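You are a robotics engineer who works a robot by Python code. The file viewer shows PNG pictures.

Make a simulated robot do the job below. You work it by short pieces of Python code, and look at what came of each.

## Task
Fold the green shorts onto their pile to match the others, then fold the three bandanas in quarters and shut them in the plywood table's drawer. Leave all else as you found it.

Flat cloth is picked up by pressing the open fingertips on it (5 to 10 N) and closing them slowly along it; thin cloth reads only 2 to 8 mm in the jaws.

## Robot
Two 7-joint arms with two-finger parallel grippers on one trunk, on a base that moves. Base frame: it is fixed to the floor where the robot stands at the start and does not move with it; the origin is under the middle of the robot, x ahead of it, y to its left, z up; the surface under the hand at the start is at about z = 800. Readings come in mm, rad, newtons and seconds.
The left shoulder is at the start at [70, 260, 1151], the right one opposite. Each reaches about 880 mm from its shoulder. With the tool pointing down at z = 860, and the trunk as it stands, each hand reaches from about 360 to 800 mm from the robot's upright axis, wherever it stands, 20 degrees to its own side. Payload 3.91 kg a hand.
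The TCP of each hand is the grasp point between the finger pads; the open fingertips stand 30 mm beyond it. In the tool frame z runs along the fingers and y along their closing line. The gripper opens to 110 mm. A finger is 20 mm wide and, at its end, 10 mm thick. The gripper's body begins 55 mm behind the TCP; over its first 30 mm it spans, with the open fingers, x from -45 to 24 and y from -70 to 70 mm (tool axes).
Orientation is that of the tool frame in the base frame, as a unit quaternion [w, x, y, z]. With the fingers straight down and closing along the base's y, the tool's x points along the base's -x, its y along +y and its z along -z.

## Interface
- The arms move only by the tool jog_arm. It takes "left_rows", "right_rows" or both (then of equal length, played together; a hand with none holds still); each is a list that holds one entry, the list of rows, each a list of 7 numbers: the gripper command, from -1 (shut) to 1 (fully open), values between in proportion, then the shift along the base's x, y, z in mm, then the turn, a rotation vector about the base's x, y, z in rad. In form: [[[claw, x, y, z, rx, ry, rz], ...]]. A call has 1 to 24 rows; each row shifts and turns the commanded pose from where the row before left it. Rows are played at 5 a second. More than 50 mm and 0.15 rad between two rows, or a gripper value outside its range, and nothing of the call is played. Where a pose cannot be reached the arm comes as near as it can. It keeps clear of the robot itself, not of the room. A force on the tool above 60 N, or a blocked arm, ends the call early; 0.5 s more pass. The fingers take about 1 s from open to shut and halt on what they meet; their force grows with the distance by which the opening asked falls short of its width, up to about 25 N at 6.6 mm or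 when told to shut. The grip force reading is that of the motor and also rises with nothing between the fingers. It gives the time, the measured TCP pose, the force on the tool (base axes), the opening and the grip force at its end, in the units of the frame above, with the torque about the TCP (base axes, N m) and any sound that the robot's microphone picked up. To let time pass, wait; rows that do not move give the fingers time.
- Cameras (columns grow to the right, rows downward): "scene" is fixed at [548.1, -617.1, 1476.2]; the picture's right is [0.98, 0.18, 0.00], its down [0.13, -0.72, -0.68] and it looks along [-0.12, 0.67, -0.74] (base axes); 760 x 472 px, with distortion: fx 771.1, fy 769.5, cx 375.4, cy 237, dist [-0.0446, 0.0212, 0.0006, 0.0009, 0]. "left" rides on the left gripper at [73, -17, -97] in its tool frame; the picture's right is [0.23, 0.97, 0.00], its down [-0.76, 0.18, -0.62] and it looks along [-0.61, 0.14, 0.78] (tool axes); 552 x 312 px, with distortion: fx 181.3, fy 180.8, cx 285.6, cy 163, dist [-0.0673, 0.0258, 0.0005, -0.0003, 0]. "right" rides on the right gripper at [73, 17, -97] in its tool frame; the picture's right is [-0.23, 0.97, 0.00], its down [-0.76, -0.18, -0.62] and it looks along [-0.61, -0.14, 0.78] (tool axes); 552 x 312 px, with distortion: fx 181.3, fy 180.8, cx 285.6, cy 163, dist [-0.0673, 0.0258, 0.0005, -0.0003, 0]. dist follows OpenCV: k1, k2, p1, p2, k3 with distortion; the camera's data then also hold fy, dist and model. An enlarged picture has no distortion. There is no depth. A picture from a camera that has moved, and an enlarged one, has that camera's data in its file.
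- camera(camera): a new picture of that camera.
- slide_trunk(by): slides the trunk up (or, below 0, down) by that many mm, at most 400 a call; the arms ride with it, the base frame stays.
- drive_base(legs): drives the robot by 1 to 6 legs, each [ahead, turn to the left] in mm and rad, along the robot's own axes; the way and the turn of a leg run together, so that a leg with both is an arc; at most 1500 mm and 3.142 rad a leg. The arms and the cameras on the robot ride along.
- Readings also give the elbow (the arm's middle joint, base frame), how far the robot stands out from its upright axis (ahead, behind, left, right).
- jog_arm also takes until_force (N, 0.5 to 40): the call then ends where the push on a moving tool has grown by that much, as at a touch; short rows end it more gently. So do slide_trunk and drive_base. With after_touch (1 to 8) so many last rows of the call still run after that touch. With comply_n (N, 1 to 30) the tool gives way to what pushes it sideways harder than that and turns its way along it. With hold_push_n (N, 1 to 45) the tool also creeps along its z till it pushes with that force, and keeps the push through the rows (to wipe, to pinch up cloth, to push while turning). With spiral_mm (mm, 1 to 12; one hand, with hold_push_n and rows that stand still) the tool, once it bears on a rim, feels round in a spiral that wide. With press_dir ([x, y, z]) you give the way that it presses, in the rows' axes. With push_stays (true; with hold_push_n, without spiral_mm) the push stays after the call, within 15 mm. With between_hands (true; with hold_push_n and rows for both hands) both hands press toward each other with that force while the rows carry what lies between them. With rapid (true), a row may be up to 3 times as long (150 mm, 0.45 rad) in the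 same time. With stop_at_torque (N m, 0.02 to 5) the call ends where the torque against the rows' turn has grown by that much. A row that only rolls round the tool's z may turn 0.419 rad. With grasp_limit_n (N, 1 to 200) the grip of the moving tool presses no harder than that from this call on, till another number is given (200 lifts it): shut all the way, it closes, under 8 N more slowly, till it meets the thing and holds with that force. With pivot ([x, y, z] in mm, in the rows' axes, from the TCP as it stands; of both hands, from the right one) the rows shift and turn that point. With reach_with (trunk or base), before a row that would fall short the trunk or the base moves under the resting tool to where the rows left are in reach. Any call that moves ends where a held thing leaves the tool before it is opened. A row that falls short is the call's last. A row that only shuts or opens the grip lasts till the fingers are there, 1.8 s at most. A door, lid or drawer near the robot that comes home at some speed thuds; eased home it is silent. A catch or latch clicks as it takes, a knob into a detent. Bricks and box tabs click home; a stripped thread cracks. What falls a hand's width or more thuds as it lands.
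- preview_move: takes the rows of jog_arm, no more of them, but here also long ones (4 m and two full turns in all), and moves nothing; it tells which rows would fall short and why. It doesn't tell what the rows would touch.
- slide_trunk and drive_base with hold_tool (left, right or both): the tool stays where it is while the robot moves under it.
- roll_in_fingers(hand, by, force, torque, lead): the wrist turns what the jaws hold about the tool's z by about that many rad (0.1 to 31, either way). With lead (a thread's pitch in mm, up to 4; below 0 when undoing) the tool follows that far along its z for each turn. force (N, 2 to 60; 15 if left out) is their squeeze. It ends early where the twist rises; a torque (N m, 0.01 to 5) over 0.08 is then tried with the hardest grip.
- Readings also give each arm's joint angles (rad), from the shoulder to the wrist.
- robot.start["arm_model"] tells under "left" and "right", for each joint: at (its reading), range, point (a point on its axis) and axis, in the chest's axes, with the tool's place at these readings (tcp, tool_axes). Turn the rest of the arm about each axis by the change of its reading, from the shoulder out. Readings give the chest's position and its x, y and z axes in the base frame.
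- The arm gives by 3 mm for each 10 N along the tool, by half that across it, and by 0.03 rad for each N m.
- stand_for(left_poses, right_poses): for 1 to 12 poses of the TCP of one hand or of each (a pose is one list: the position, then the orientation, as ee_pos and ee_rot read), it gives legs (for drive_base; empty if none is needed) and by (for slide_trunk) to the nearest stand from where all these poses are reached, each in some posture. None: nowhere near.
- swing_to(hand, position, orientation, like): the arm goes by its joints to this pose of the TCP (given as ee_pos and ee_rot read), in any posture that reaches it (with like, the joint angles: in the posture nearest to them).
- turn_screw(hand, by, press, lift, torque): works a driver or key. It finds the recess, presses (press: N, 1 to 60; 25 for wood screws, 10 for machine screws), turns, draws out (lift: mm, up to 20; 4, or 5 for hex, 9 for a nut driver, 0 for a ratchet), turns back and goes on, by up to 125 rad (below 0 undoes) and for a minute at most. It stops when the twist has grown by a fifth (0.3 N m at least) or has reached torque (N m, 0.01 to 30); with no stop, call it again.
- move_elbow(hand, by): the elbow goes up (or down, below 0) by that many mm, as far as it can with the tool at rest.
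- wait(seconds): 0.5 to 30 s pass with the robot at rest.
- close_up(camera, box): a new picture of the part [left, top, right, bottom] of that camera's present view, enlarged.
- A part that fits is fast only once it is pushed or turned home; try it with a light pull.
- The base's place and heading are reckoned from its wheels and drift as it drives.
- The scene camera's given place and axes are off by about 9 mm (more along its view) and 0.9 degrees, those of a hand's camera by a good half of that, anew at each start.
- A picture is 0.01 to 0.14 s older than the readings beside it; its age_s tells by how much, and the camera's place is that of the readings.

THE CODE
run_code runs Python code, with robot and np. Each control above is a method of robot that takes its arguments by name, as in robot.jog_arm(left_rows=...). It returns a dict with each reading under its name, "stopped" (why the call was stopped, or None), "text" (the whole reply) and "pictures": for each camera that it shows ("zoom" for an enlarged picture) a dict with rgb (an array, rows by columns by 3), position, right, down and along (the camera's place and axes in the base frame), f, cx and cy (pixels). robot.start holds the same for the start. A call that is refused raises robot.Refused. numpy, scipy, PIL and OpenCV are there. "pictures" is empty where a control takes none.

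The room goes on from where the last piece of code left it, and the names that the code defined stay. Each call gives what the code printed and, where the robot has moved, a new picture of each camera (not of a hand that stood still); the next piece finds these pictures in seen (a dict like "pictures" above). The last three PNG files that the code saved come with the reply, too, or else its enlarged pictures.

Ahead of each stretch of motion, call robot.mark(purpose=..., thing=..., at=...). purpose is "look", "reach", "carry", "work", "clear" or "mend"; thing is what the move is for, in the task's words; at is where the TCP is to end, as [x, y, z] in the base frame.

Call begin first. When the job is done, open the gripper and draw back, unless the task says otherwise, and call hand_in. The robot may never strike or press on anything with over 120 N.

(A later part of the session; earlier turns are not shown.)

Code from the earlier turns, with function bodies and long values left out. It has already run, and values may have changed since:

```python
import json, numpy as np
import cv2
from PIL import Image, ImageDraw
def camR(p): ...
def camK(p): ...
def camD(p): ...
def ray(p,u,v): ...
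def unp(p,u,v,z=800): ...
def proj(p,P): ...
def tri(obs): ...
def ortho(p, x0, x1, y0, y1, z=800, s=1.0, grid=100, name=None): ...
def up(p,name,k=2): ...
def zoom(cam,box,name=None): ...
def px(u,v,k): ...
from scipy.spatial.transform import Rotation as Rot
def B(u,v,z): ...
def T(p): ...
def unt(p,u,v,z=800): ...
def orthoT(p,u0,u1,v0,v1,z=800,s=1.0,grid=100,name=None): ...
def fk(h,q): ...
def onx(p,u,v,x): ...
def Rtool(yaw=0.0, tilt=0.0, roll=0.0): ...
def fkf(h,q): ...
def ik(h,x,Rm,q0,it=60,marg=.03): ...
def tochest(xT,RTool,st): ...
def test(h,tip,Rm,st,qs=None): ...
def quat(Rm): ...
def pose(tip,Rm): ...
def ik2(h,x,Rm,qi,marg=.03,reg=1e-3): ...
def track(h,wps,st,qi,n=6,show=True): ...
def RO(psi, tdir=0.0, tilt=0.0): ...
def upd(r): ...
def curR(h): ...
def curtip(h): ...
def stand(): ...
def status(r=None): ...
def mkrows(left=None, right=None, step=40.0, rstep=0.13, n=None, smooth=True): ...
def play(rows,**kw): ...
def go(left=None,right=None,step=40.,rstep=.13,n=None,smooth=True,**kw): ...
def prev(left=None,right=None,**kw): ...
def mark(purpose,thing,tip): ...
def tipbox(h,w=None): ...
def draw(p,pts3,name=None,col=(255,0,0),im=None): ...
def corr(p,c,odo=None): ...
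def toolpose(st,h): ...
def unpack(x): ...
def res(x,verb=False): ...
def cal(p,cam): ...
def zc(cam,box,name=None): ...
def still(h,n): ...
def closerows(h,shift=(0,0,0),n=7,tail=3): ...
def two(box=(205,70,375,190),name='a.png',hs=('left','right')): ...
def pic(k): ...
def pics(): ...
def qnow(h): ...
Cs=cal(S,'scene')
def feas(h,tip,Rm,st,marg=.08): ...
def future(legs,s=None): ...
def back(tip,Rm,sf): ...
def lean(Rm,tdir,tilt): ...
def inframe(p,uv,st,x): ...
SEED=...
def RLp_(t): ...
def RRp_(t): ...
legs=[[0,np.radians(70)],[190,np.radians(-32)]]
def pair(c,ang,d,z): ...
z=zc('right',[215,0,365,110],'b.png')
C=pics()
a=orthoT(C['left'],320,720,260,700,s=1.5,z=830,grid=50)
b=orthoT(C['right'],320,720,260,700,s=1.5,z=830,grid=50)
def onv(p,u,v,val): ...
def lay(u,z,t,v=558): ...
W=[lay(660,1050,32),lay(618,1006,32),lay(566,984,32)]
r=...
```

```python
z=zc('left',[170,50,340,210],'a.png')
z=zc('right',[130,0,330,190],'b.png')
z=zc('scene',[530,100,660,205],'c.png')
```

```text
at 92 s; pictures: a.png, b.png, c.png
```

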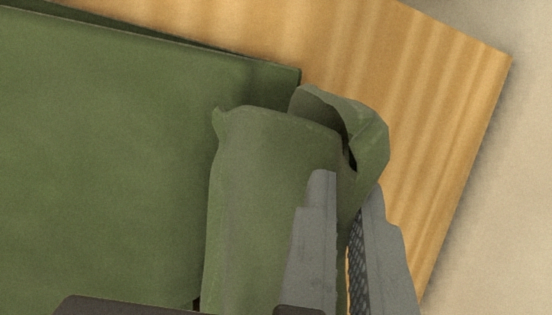

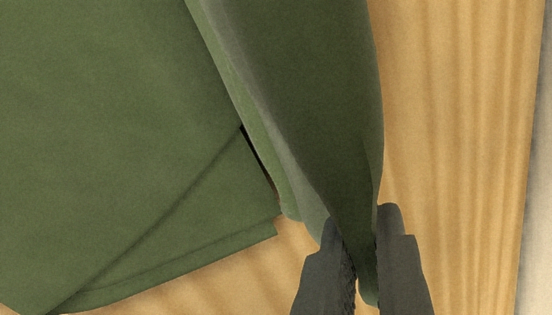

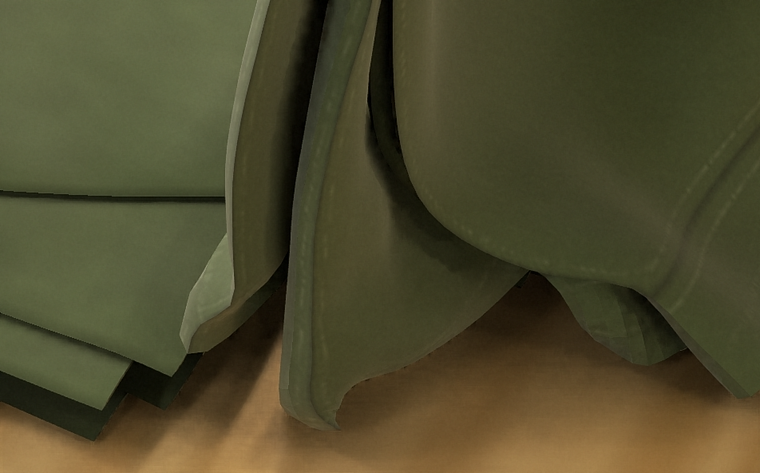

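```python
W=[lay(552,968,32),lay(512,950,32)]
r=go([w[0] for w in W],[w[1] for w in W],step=16); status(r)
z=zc('scene',[490,60,720,215],'a.png')
z=zc('right',[130,0,330,190],'b.png')
z=zc('left',[170,50,340,210],'c.png')
```

```text
left tip [510.7 558.5 950.8] dir [ 0.51  0.26 -0.82] cam side [-0.14  0.97  0.22] w 7.8 gf 23.5 F [ 0.7 -0.9 -1.5] q [ 1.86  0.14 -1.8   1.74 -1.21 -0.34  0.96]
right tip [510.5 351.7 950.9] dir [ 0.53  0.   -0.85] cam side [-0.  1. -0.] w 11.5 gf 16.5 F [ 0.1  0.8 -0.4] q [ 2.24 -0.08 -2.17  2.17 -1.23  0.06 -0.37]
stand [  54.1  150.1   40.5 1150.5] t 93.9
  > left joints allow a turn about the tool's z of: [4.189, -2.094]
  > right joints allow a turn about the tool's z of: [3.316, -2.618]
at 94 s; pictures: scene, right, left, a.png, b.png, c.png
```

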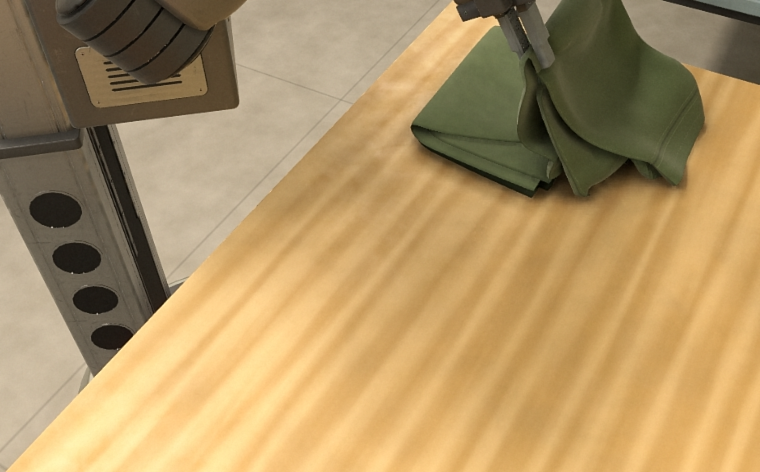

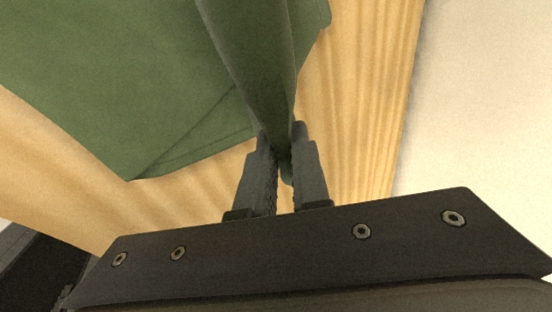

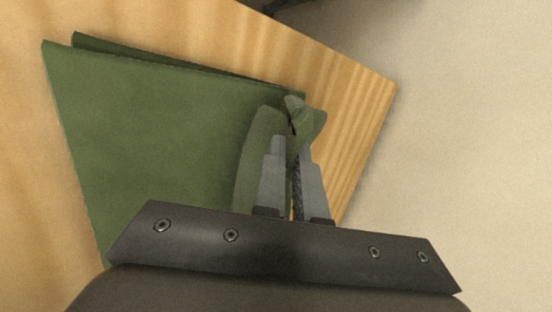

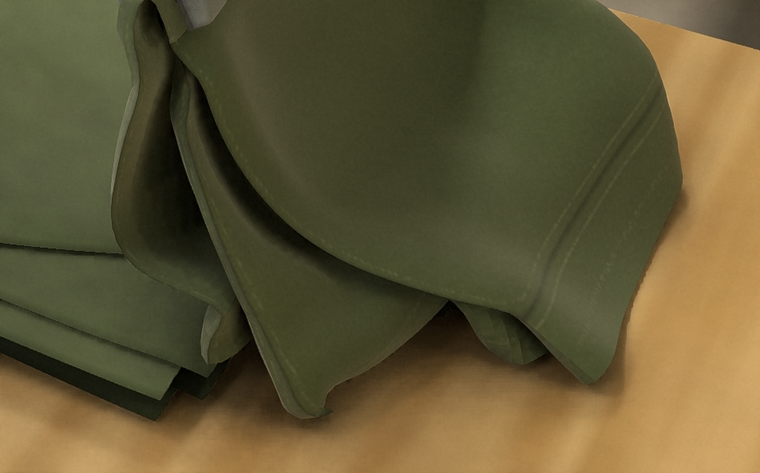

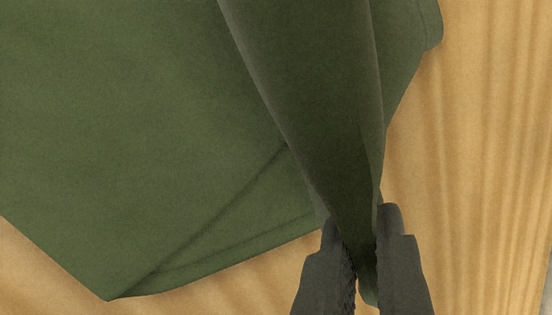

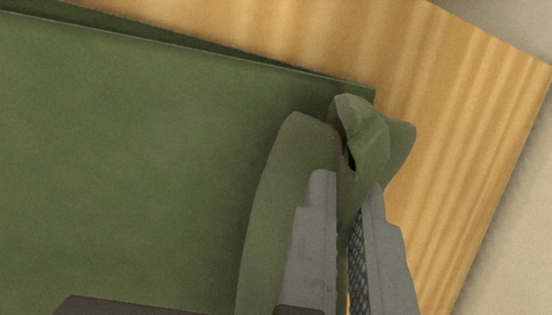

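```python
W=[lay(455,897,30),lay(403,850,28)]
r=prev([w[0] for w in W],[w[1] for w in W])
if 'every row' in r['text']:
    r=go([w[0] for w in W],[w[1] for w in W],step=20); status(r)
z=zc('scene',[380,0,720,220],'a.png')
_=two(box=(100,0,450,230),name='b.png')
```

```text
4 rows: every row is in reach
left tip [403.1 557.8 850.8] dir [ 0.46  0.26 -0.85] cam side [-0.12  0.97  0.23] w 8.0 gf 23.6 F [ 1.9 -0.5  1. ] q [ 1.77  0.23 -2.    2.09 -1.18 -0.57  1.18]
right tip [403.3 351.4 850.3] dir [ 0.47  0.   -0.88] cam side [-0.  1.  0.] w 11.5 gf 16.7 F [1.  1.  0.8] q [ 2.03 -0.36 -2.15  2.18 -1.21 -0.03 -0.02]
stand [  54.1  150.1   40.5 1150.3] t 96.2
  > left joints allow a turn about the tool's z of: [4.189, -1.745]
  > right joints allow a turn about the tool's z of: [2.967, -1.047]
at 97 s; pictures: scene, right, left, a.png, b.png
```

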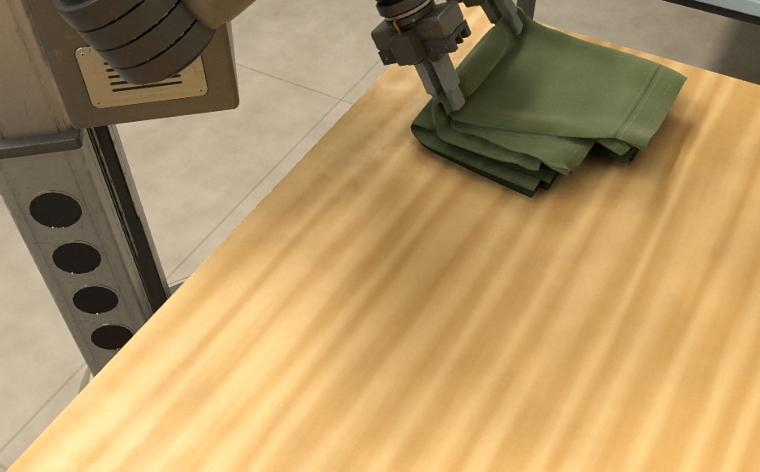

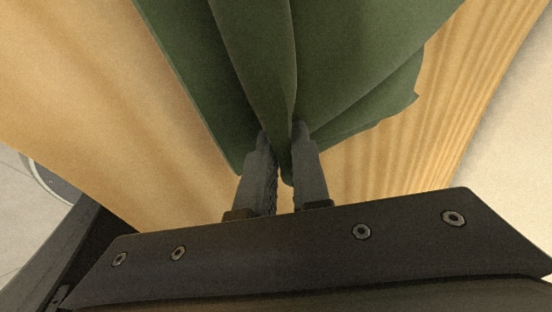

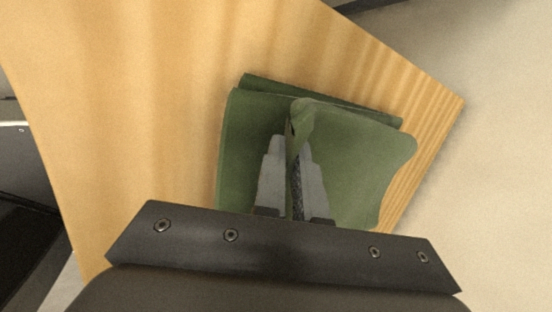

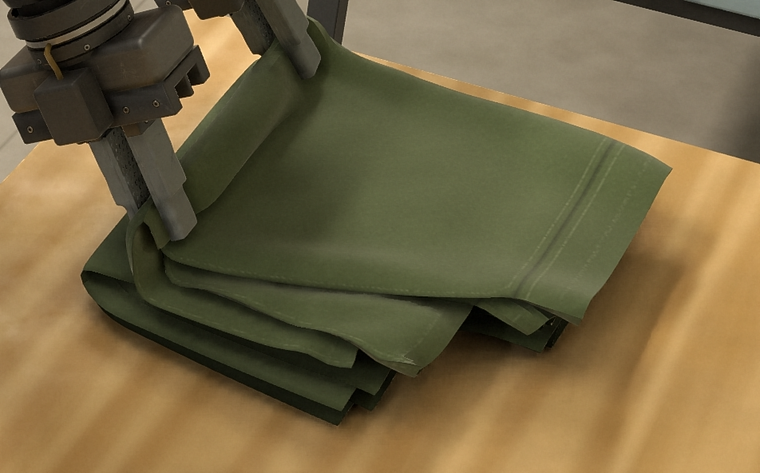

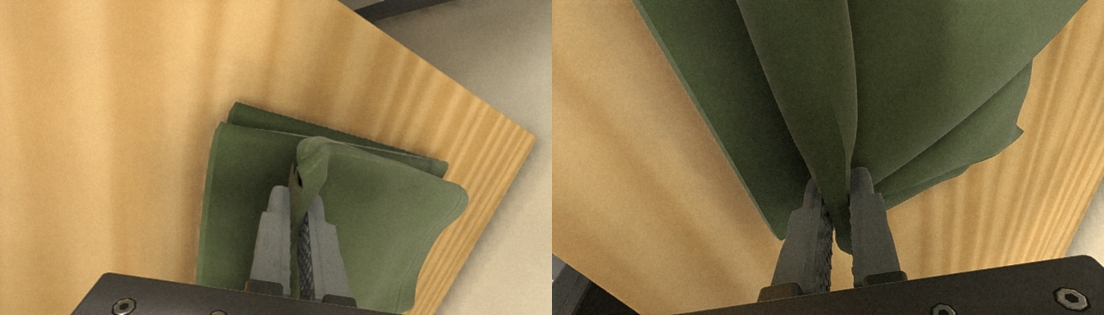

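```python
C=pics()
for q,z_ in (((644,150),835),((687,77),850),((570,174),828),((629,153),825),((667,75),825)): print(q,unt(C['scene'],*q,z_).round(0))
a=orthoT(C['left'],320,720,400,700,s=2,z=830,grid=50)
b=orthoT(C['right'],320,720,240,500,s=2,z=830,grid=50)
Image.fromarray(np.hstack([a,b])).save('a.png')
for t in (28,22,16):
    W=[lay(384,850,t,565)]; print(t); prev([w[0] for w in W]+[((350,565,880),RLp_(t-5))],[w[1] for w in W]+[((350,359,880),RRp_(t-5))])
```

```text
(644, 150) [644. 412. 835.]
(687, 77) [652. 573. 850.]
(570, 174) [577. 329. 828.]
(629, 153) [628. 409. 825.]
(667, 75) [623. 602. 825.]
28
2 rows: every row is in reach
22
2 rows: every row is in reach
16
3 rows: every row is in reach
at 97 s; pictures: scene, a.png
```

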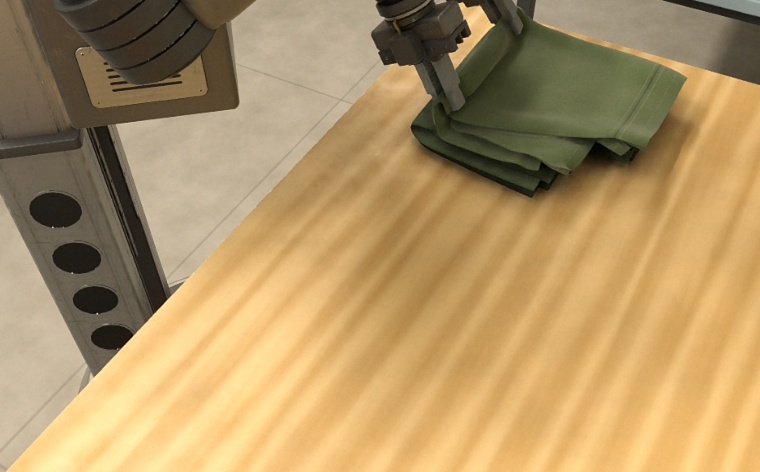

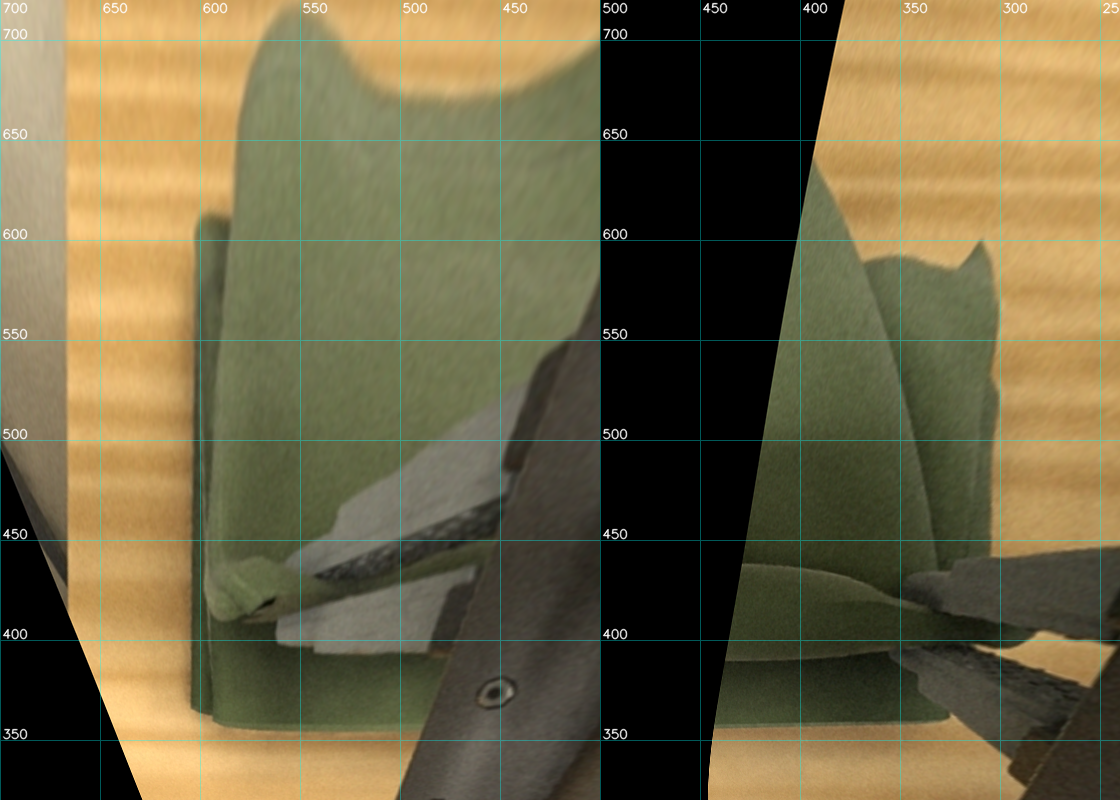

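```python
W=[lay(384,852,28,561)]
r=go([w[0] for w in W],[w[1] for w in W],n=3); 
mark('clear','green shorts',(355,561,920))
r=go([((383,561,855),None,42)],[((383,355,855),None,44)],n=3)
wl=[((360,556,890),RLp_(24),50),((385,550,940),RLp_(15),60)]; wr=[((360,355,890),RRp_(24),50),((385,335,940),RRp_(15),60)]
r=prev(wl,wr)
if 'every row' in r['text']:
    r=go(wl,wr,step=22); status(r)
z=zc('scene',[380,0,720,220],'a.png')
```

```text
3 rows: every row is in reach
left tip [384.6 549.6 939.5] dir [ 0.26  0.26 -0.93] cam side [-0.06  0.97  0.25] w 60.3 gf 0.0 F [ 0.8 -0.4 -0.1] q [ 2.04  0.17 -1.95  2.05 -1.24 -0.07  1.17]
right tip [385.8 334.5 939.5] dir [ 0.26  0.01 -0.96] cam side [-0.    1.    0.01] w 59.6 gf 0.0 F [-0.2  0.   0.4] q [ 2.15 -0.06 -1.87  2.31 -1.22  0.19 -0.15]
stand [  54.1  150.1   40.5 1150.6] t 102.1
  > left joints allow a turn about the tool's z of: [4.189, -1.745]
  > right joints allow a turn about the tool's z of: [3.142, -2.793]
at 102 s; pictures: scene, right, left, a.png
```

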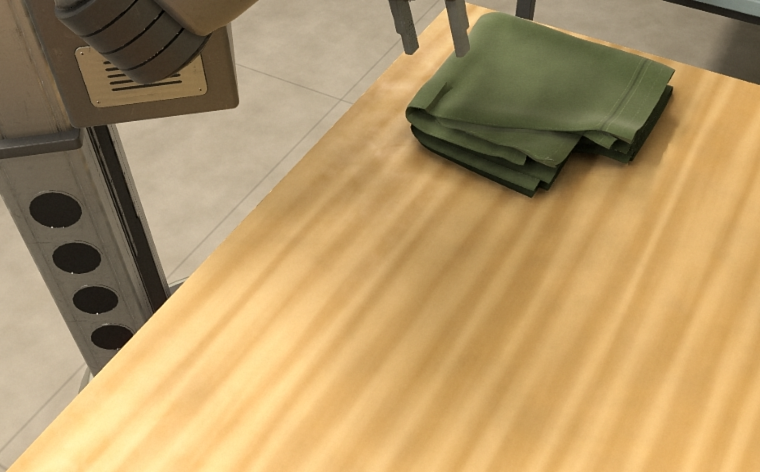

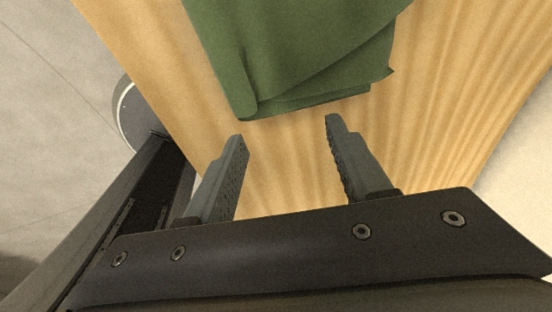

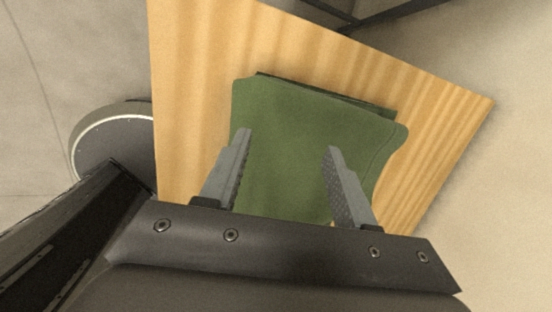

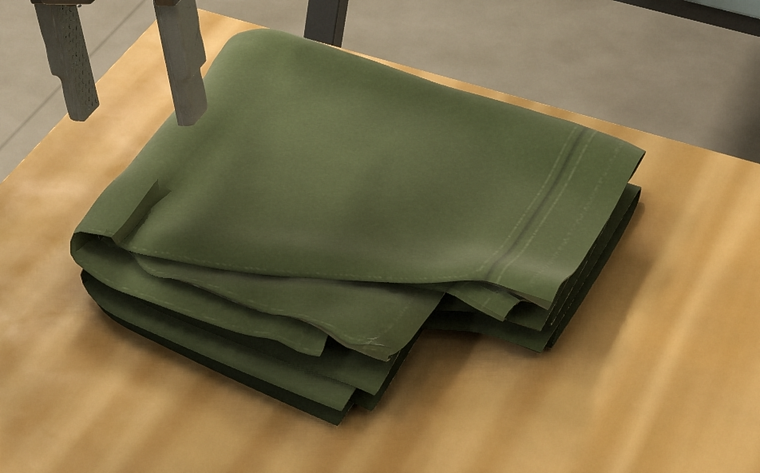

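```python
mark('reach','bandanas',(450,-400,900))
r=upd(robot.drive_base(legs=[[-330,0]])); status(r)
```

```text
left tip [132.9 329.6 940.3] dir [ 0.26  0.26 -0.93] cam side [-0.06  0.97  0.25] w 60.3 gf 0.0 F [ 0.3 -0.5  0. ] q [ 2.04  0.17 -1.95  2.05 -1.24 -0.07  1.17]
right tip [133.2 114.8 939.8] dir [ 0.26  0.01 -0.97] cam side [-0.    1.    0.01] w 59.6 gf 0.0 F [-0.  -0.2  0.2] q [ 2.15 -0.05 -1.87  2.3  -1.22  0.19 -0.15]
stand [-196.4  -72.4   40.9 1150.7] t 104.7
at 105 s; pictures: scene, right, left
```

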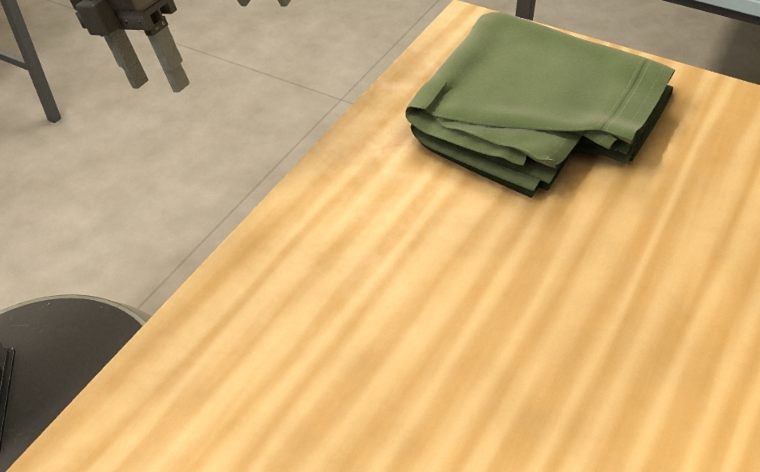

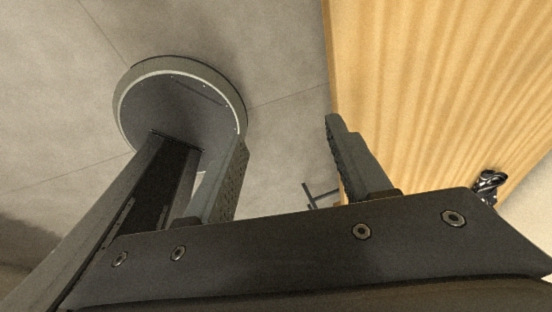

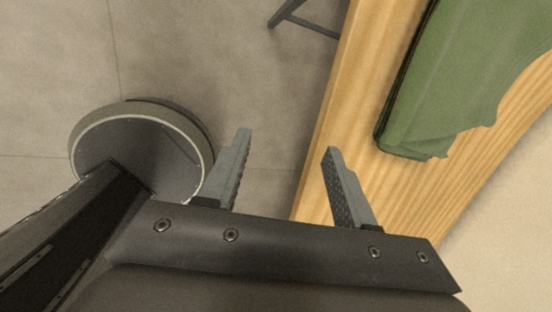

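```python
z=zc('right',[270,100,400,230],'a.png')
z=zc('left',[240,0,380,110],'b.png')
z=zc('scene',[0,0,200,140],'c.png')
C=pics()
print(unt(C['scene'],55,122,0), unt(C['left'],272,27,0), unt(C['right'],305,184,0))
```

```text
[-1039.64982466   693.64358589     0.        ] [299.16624684 642.67510471   0.        ] [ 308.52039572 -896.50236058    0.        ]
at 105 s; pictures: a.png, b.png, c.png
```

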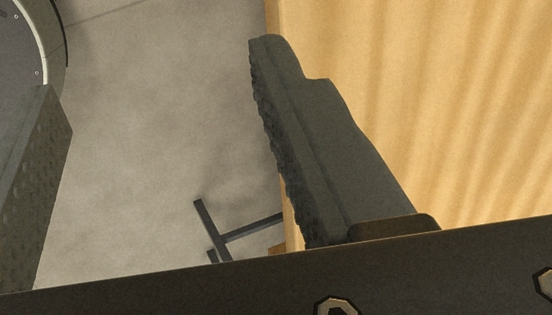

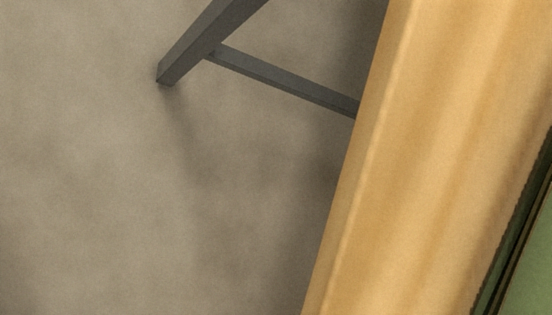

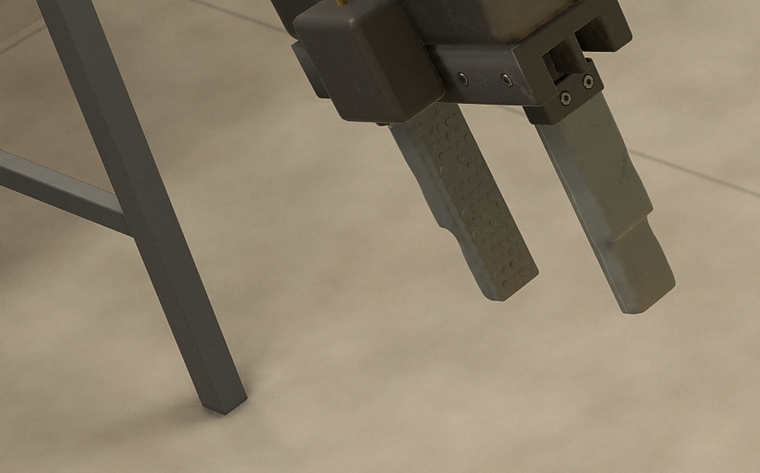

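```python
z=zc('right',[305,175,365,212],'a.png')
for uu in (280,300,320):
    d=T(ray(z,290,215)); o=T(z['position']); print(o.round(0),(o+d*(uu-o[0])/d[0]).round(0))
```

```text
[ 119.  180. 1056.] [ 280. -329.  683.]
[ 119.  180. 1056.] [ 300. -392.  637.]
[ 119.  180. 1056.] [ 320. -456.  591.]
at 105 s; pictures: a.png
```

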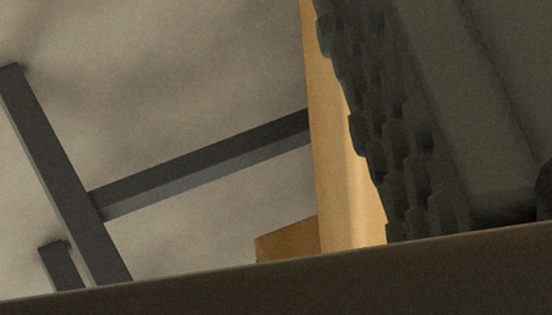

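```python
mark('reach','red bandana',(500,-440,950))
r=upd(robot.drive_base(legs=[[150,np.radians(-41)]])); status(r)
wr=[((510,-440,960),RO(180),50)]
r=prev(None,wr)
if 'every row' in r['text']:
    r=go(None,wr,step=46); status(r)
C=pics()
orthoT(C['right'],250,650,-700,-250,s=2.4,z=820,grid=50,name='a.png')
```

```text
left tip [455.2  60.  939.7] dir [ 0.36  0.02 -0.93] cam side [0.6  0.76 0.25] w 60.3 gf 0.2 F [ 0.1 -0.7 -0.2] q [ 2.04  0.17 -1.95  2.05 -1.24 -0.07  1.17]
right tip [ 312.1 -100.8  939.5] dir [ 0.2  -0.17 -0.97] cam side [0.66 0.75 0.  ] w 59.6 gf 0.0 F [-0.1 -0.3  0.3] q [ 2.15 -0.05 -1.87  2.3  -1.22  0.19 -0.15]
stand [-5.9200e+01 -2.0000e+01 -1.0000e+00  1.1506e+03] t 107.3
11 rows: every row is in reach
left tip [454.9  60.2 939.8] dir [ 0.36  0.02 -0.93] cam side [0.6  0.76 0.25] w 60.3 gf 0.1 F [ 0.1 -0.7 -0.2] q [ 2.04  0.17 -1.95  2.05 -1.24 -0.07  1.17]
right tip [ 508.8 -437.5  960.4] dir [-0. -0. -1.] cam side [ 1.  0. -0.] w 49.8 gf 0.0 F [-0.6 -0.3  0. ] q [ 2.11  0.67 -2.26  1.44 -1.3   0.45 -0.92]
stand [-5.9200e+01 -2.0000e+01 -1.0000e+00  1.1501e+03] t 110.6
  > right joints allow a turn about the tool's z of: [3.84, -2.094]
at 111 s; pictures: scene, right, left, a.png
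```

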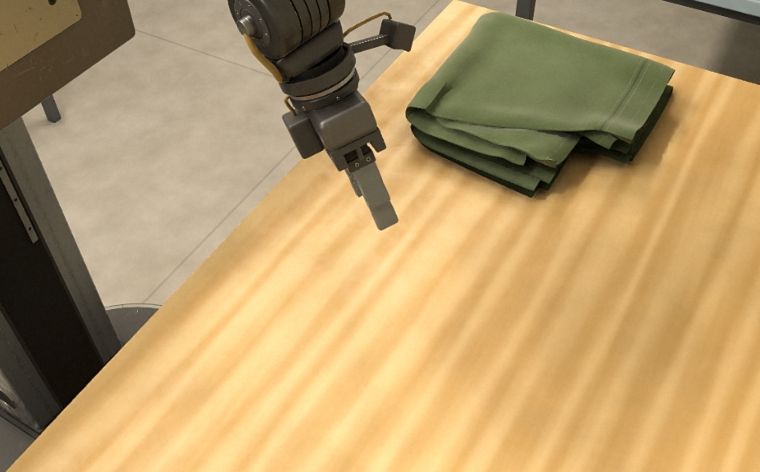

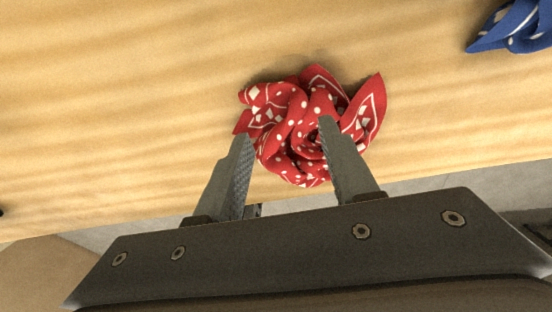

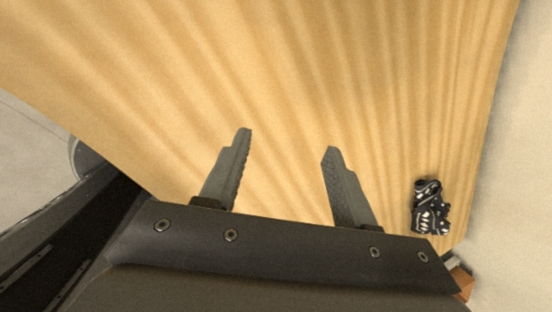

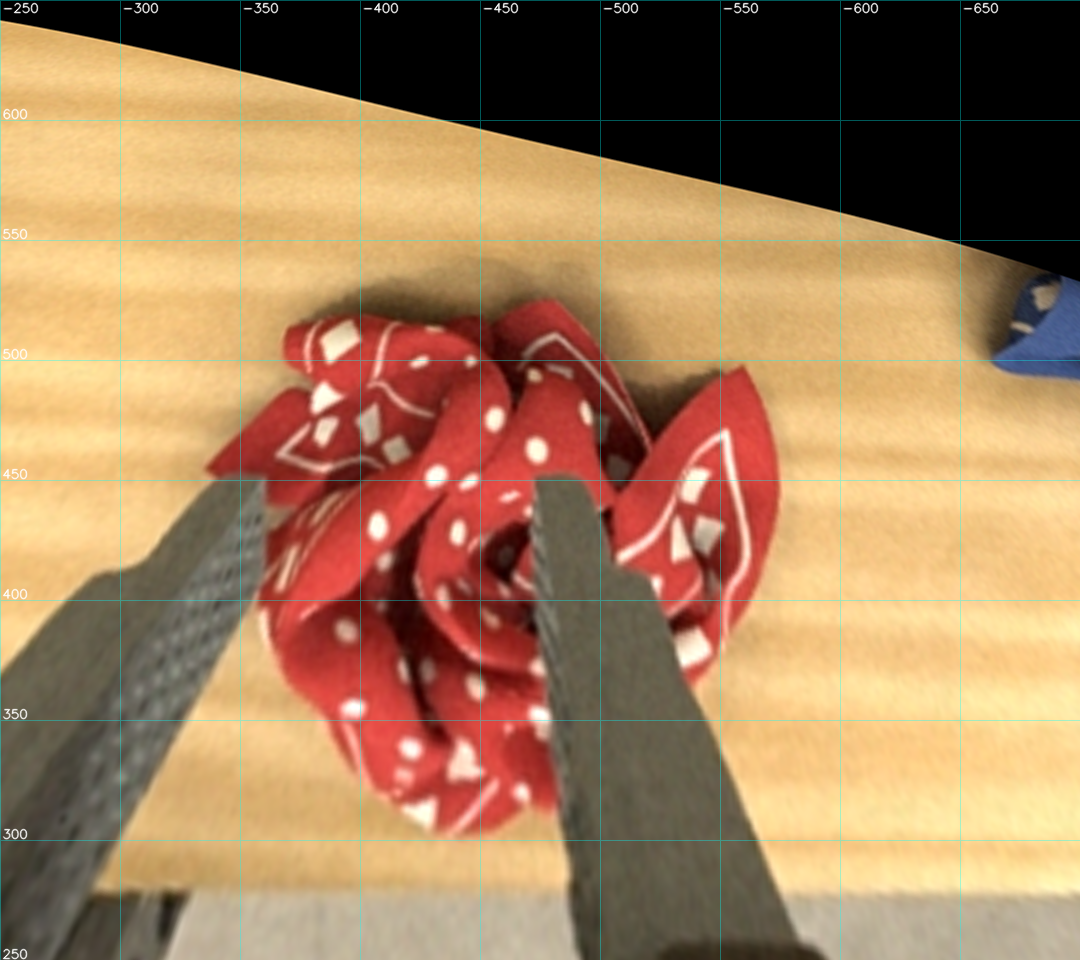

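```python
def tiles(cam,box,k=3):
    W,H=(760,472) if cam=='scene' else (552,312)
    tw,th=W/k,H/k; l,t,r_,b=box
    nx=max(1,int(np.ceil((r_-l)/(tw*.9)))); ny=max(1,int(np.ceil((b-t)/(th*.9)))); out=[]
    for cy_ in (np.linspace(t+th/2,b-th/2,ny) if ny>1 else [(t+b)/2]):
        for cx_ in (np.linspace(l+tw/2,r_-tw/2,nx) if nx>1 else [(l+r_)/2]):
            x0=int(np.clip(cx_-tw/2,0,W-tw)); y0=int(np.clip(cy_-th/2,0,H-th))
            out.append(zc(cam,[x0,y0,int(x0+tw),int(y0+th)]))
    return out
def hi(cam,box,k=4,name=None,scale=None):
    # sharp undistorted mosaic of the part box (about, in raw pixels)
    ts=tiles(cam,box,k); base=pic(cam); s=scale or k
    c=cv2.undistortPoints(np.array([[[box[0],box[1]]],[[box[2],box[3]]],[[box[0],box[3]]],[[box[2],box[1]]]],float),camK(base),camD(base))[:,0]
    f=base['f']*s; x0,y0=c.min(0)*f; x1,y1=c.max(0)*f; Wd,Hd=int(x1-x0),int(y1-y0)
    out=dict(position=base['position'],right=base['right'],down=base['down'],along=base['along'],f=f,cx=-x0,cy=-y0)
    uu,vv=np.meshgrid(np.arange(Wd),np.arange(Hd)); Pw=np.stack([(uu+x0)/f,(vv+y0)/f,np.ones(uu.shape)],-1).reshape(-1,3)*1000@camR(base)+base['position']
    im=None
    for t in [base]+ts:
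        uv=proj(t,Pw).astype(np.float32); h_,w_=t['rgb'].shape[:2]
        m=((uv[:,0]>1)&(uv[:,0]<w_-2)&(uv[:,1]>1)&(uv[:,1]<h_-2)).reshape(Hd,Wd)
        g=cv2.remap(np.ascontiguousarray(t['rgb']).astype(np.uint8),uv[:,0].reshape(Hd,Wd),uv[:,1].reshape(Hd,Wd),cv2.INTER_CUBIC)
        if im is None: im=g
        else: im[m]=g[m]
    out['rgb']=im
    if name: Image.fromarray(im).save(name)
    return out
H1=hi('right',[215,45,405,200],k=5,name='a.png',scale=6)
```

```text
at 111 s; pictures: a.png
```

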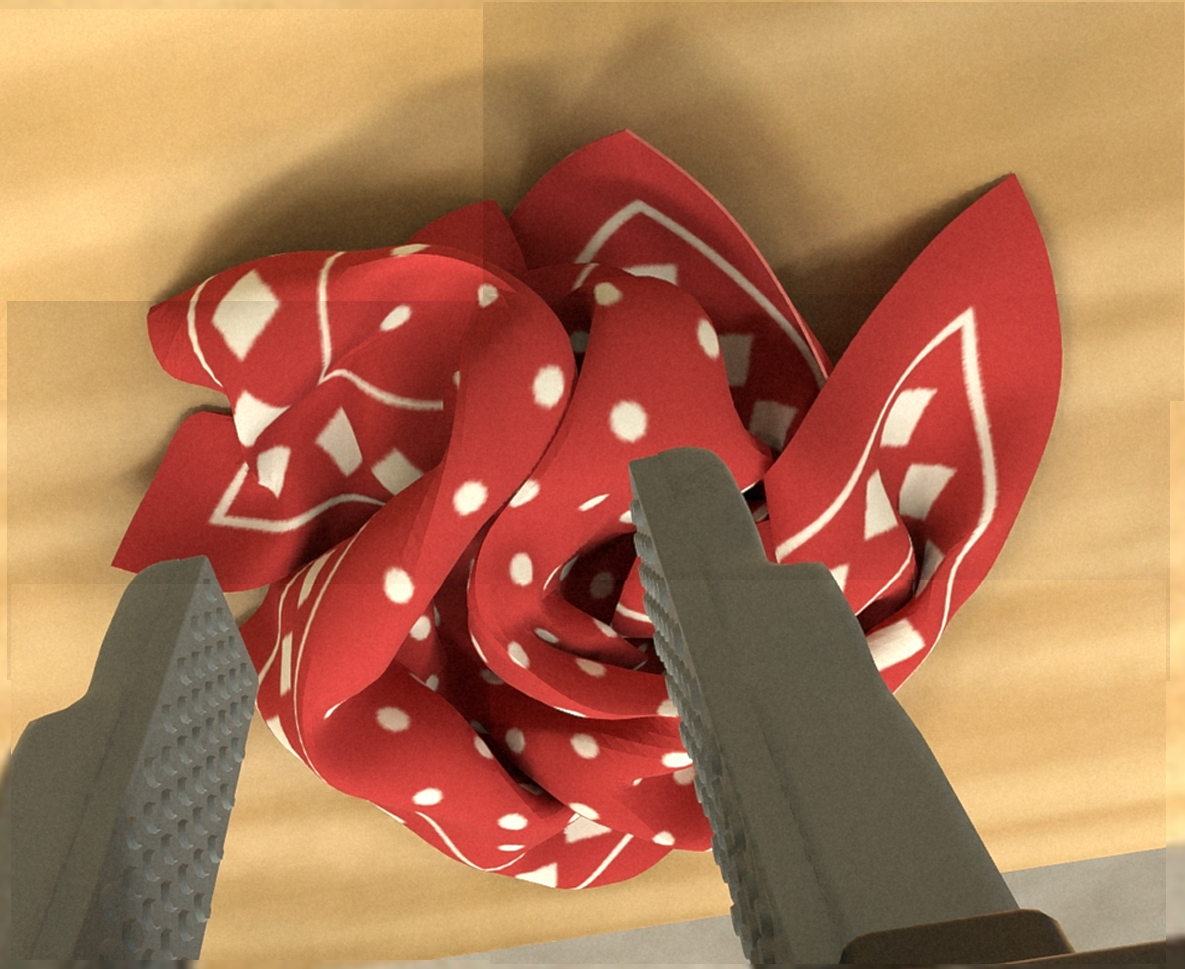

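```python
for n,q in (('A',(112,567)),('B',(627,130)),('C',(1014,174)),('Bline',(638,204)),('Aline',(213,521))):
    print(n,[unt(H1,*q,z_).round(0) for z_ in (803,822,840)])
RB=RO(90,90,15)
wr=[((515,-497,895),RB,46)]
r=prev(None,wr)
if 'every row' in r['text']:
    r=go(None,wr,step=40,rstep=.145); status(r)
H2=hi('right',[150,30,400,200],k=4,name='a.png',scale=5)
```

```text
A [array([ 445., -327.,  803.]), array([ 454., -336.,  822.]), array([ 463., -344.,  840.])]
B [array([ 521., -484.,  803.]), array([ 525., -481.,  822.]), array([ 528., -479.,  840.])]
C [array([ 492., -568.,  803.]), array([ 498., -560.,  822.]), array([ 503., -552.,  840.])]
Bline [array([ 505., -484.,  803.]), array([ 510., -482.,  822.]), array([ 515., -480.,  840.])]
Aline [array([ 452., -360.,  803.]), array([ 460., -367.,  822.]), array([ 469., -373.,  840.])]
13 rows: every row is in reach
left tip [454.9  59.8 940. ] dir [ 0.36  0.02 -0.93] cam side [0.6  0.76 0.25] w 60.3 gf 0.1 F [ 0.3 -0.8 -0.2] q [ 2.04  0.17 -1.95  2.05 -1.24 -0.07  1.17]
right tip [ 515.7 -498.   894.6] dir [ 0.    0.26 -0.97] cam side [-0.01 -0.97 -0.26] w 46.6 gf 0.1 F [-0.8 -0.3 -0.1] q [ 1.85  0.82 -2.09  1.1  -1.3   0.56  0.28]
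stand [-5.9200e+01 -2.0000e+01 -1.0000e+00  1.1512e+03] t 113.2
  > right joints allow a turn about the tool's z of: [2.793, -3.491]
at 113 s; pictures: scene, right, a.png
```

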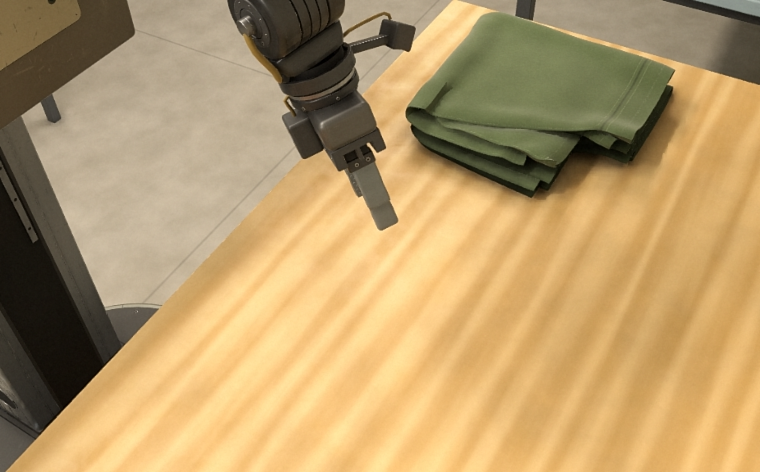

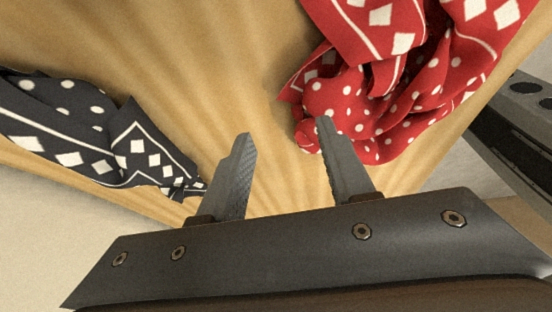

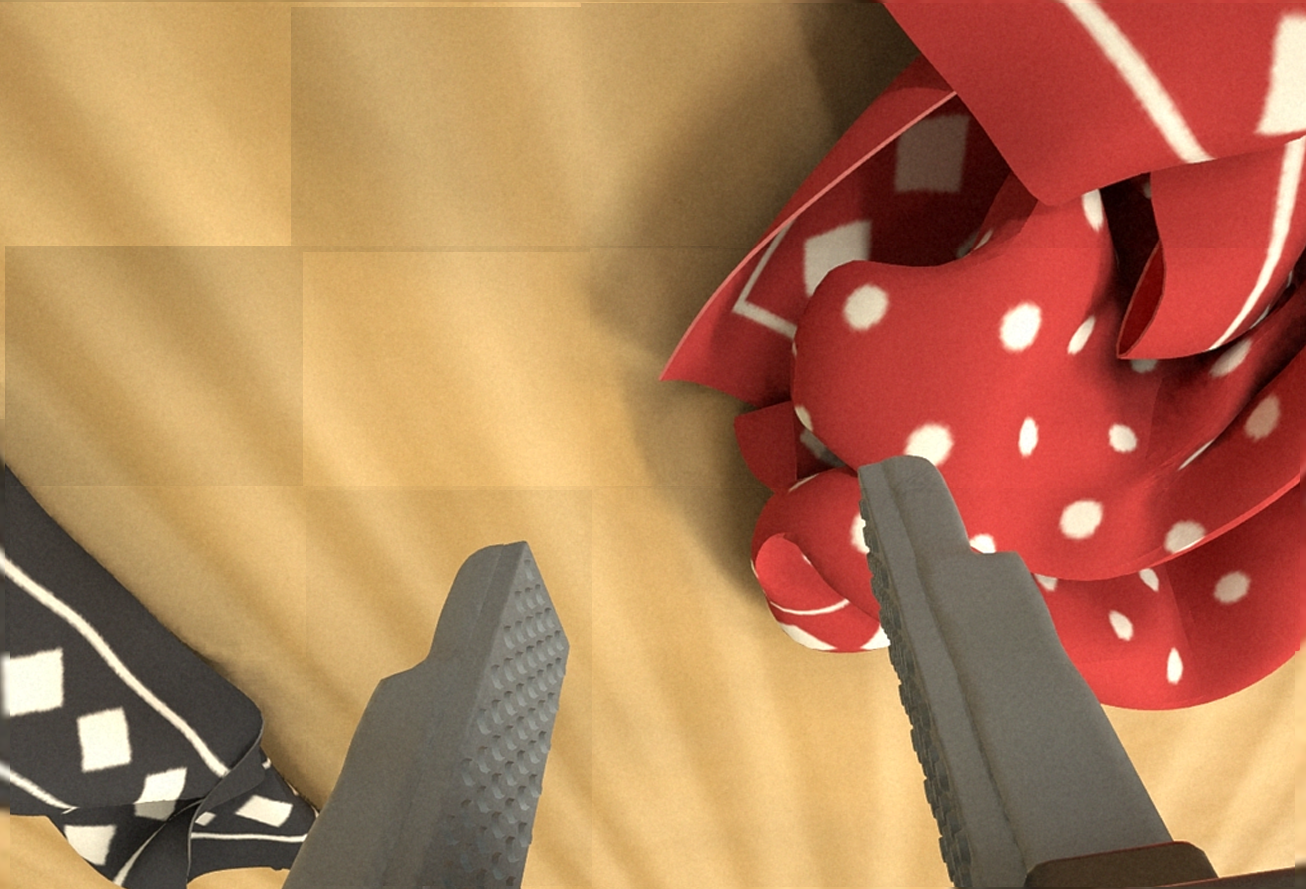

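```python
def trit(*obs):
    X,e=tri(obs); return T(X).round(1),np.round(e,1)
for n,a,b in (('B',(627,130),(661,379)),('Bline',(638,204),(735,309)),('dot1',(707,337),(866,306)),('dot2',(628,420),(1020,326)),('dot3',(607,294),(803,416)),('fold',(495,201),(737,418)),('Cfold',(768,470),(1045,205))):
    print(n,trit((H1,*a),(H2,*b)))
```

```text
B (array([ 525. , -481.5,  821.6]), array([0.3, 0.3]))
Bline (array([ 507. , -483.9,  807.1]), array([0.7, 0.7]))
dot1 (array([ 482.5, -492.6,  831.8]), array([0.3, 0.3]))
dot2 (array([ 455.7, -473.5,  818.3]), array([5.1, 5.1]))
dot3 (array([ 497.3, -472.3,  832.7]), array([0.6, 0.6]))
fold (array([ 513.3, -452.3,  800.7]), array([0.3, 0.3]))
Cfold (array([ 450.4, -503.9,  835. ]), array([1.5, 1.5]))
at 113 s; pictures: none, as the robot has not moved
```

```python
mark('reach','red bandana',(522,-480,805))
r=go(None,[((532,-484,835),RB,34),((523,-480,805),RB,34)],step=18,until_force=6); status(r)
z=zc('right',[215,70,365,170],'a.png')
```

```text
left tip [455.   60.  939.8] dir [ 0.36  0.02 -0.93] cam side [0.6  0.76 0.25] w 60.3 gf 0.1 F [ 0.2 -0.7 -0.2] q [ 2.04  0.17 -1.95  2.05 -1.24 -0.07  1.17]
right tip [ 522.4 -479.5  805.1] dir [-0.    0.26 -0.97] cam side [ 0.01 -0.97 -0.26] w 33.6 gf 0.1 F [-0.7 -0.6 -0.5] q [ 1.65  0.78 -2.04  1.07 -1.15  0.5   0.31]
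stand [-5.9200e+01 -2.0000e+01 -1.0000e+00  1.1512e+03] t 117.4
  > right joints allow a turn about the tool's z of: [2.793, -3.491]
at 118 s; pictures: scene, right, a.png
```

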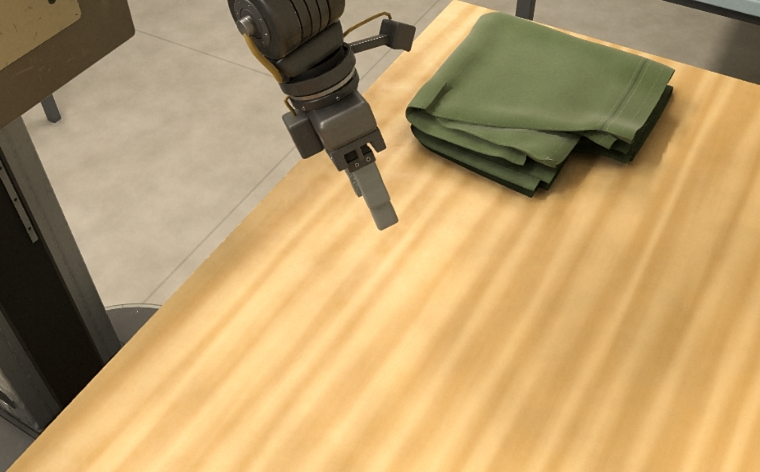

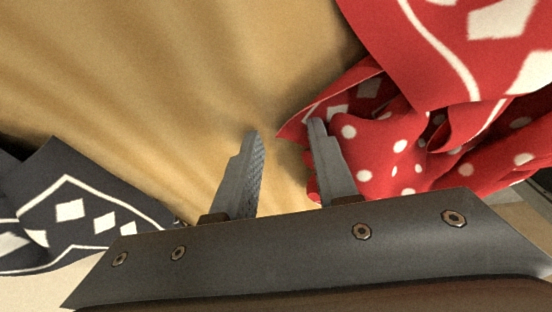

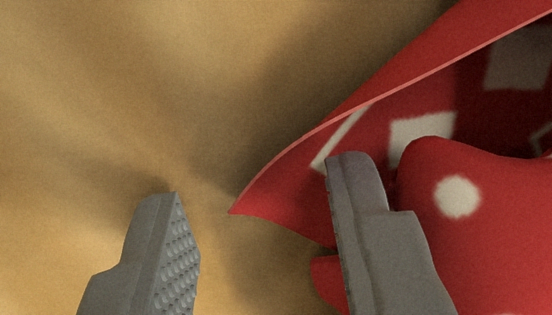

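```python
mark('work','red bandana',(520,-500,845))
r=play({'right':closerows('right',(-14,0,-1.5),n=5,tail=4)}); status(r)
z=zc('right',[215,70,365,170],'a.png')
r=go(None,[((522,-500,845),RB)],step=16); status(r)
z=zc('right',[215,40,415,170],'b.png')
legs=[[45,np.radians(-27)]]; sf=future(legs); print(sf)
SEED['left'].append(qnow('left'))
print(feas('left',(445,-345,802),RO(180,0,10),sf),feas('right',(522,-500,845),RB,sf))
x,Rc=tochest(curtip('left'),curR('left'),stand()); print(Rot.from_euler('z',sf[2]).as_matrix()@x+[sf[0],sf[1],sf[3]])
```

```text
left tip [454.9  60.1 940. ] dir [ 0.36  0.02 -0.93] cam side [0.6  0.76 0.25] w 60.3 gf 0.1 F [ 0.2 -0.7 -0.1] q [ 2.04  0.17 -1.95  2.05 -1.24 -0.07  1.17]
right tip [ 508.8 -479.3  804.7] dir [-0.    0.26 -0.97] cam side [ 0.01 -0.97 -0.26] w 1.7 gf 24.9 F [-0.9 -0.5  0.1] q [ 1.66  0.83 -2.02  1.15 -1.15  0.45  0.34]
stand [-5.9200e+01 -2.0000e+01 -1.0000e+00  1.1512e+03] t 119.5
  > right joints allow a turn about the tool's z of: [2.793, -3.491]
left tip [454.9  60.1 939.9] dir [ 0.36  0.02 -0.93] cam side [0.6  0.76 0.25] w 60.3 gf 0.1 F [ 0.2 -0.7 -0.2] q [ 2.04  0.17 -1.95  2.05 -1.24 -0.07  1.17]
right tip [ 522.1 -500.7  844.1] dir [-0.    0.26 -0.97] cam side [ 0.   -0.97 -0.26] w 1.7 gf 25.3 F [-0.8 -0.7 -0.6] q [ 1.73  0.79 -2.06  1.02 -1.24  0.55  0.24]
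stand [-5.9200e+01 -2.0000e+01 -1.0000e+00  1.1512e+03] t 120.7
  > right joints allow a turn about the tool's z of: [2.793, -3.491]
(np.float64(-16.043394924431034), np.float64(-31.163586453242115), np.float64(-0.48815436464758033), 1151.2)
(np.float64(0.00403865771806943), array([ 1.70345267, -0.31922877, -2.09689535,  1.14966197, -1.16535246,
        0.18043982,  0.41660787])) (np.float64(6.113685910527931), array([ 1.65490728, -0.02158065, -2.48563   ,  0.50319089, -0.96317584,
        1.07071837,  0.31800529]))
[ 478.37659134 -193.15183663  939.94085636]
at 121 s; pictures: scene, right, a.png, b.png
```

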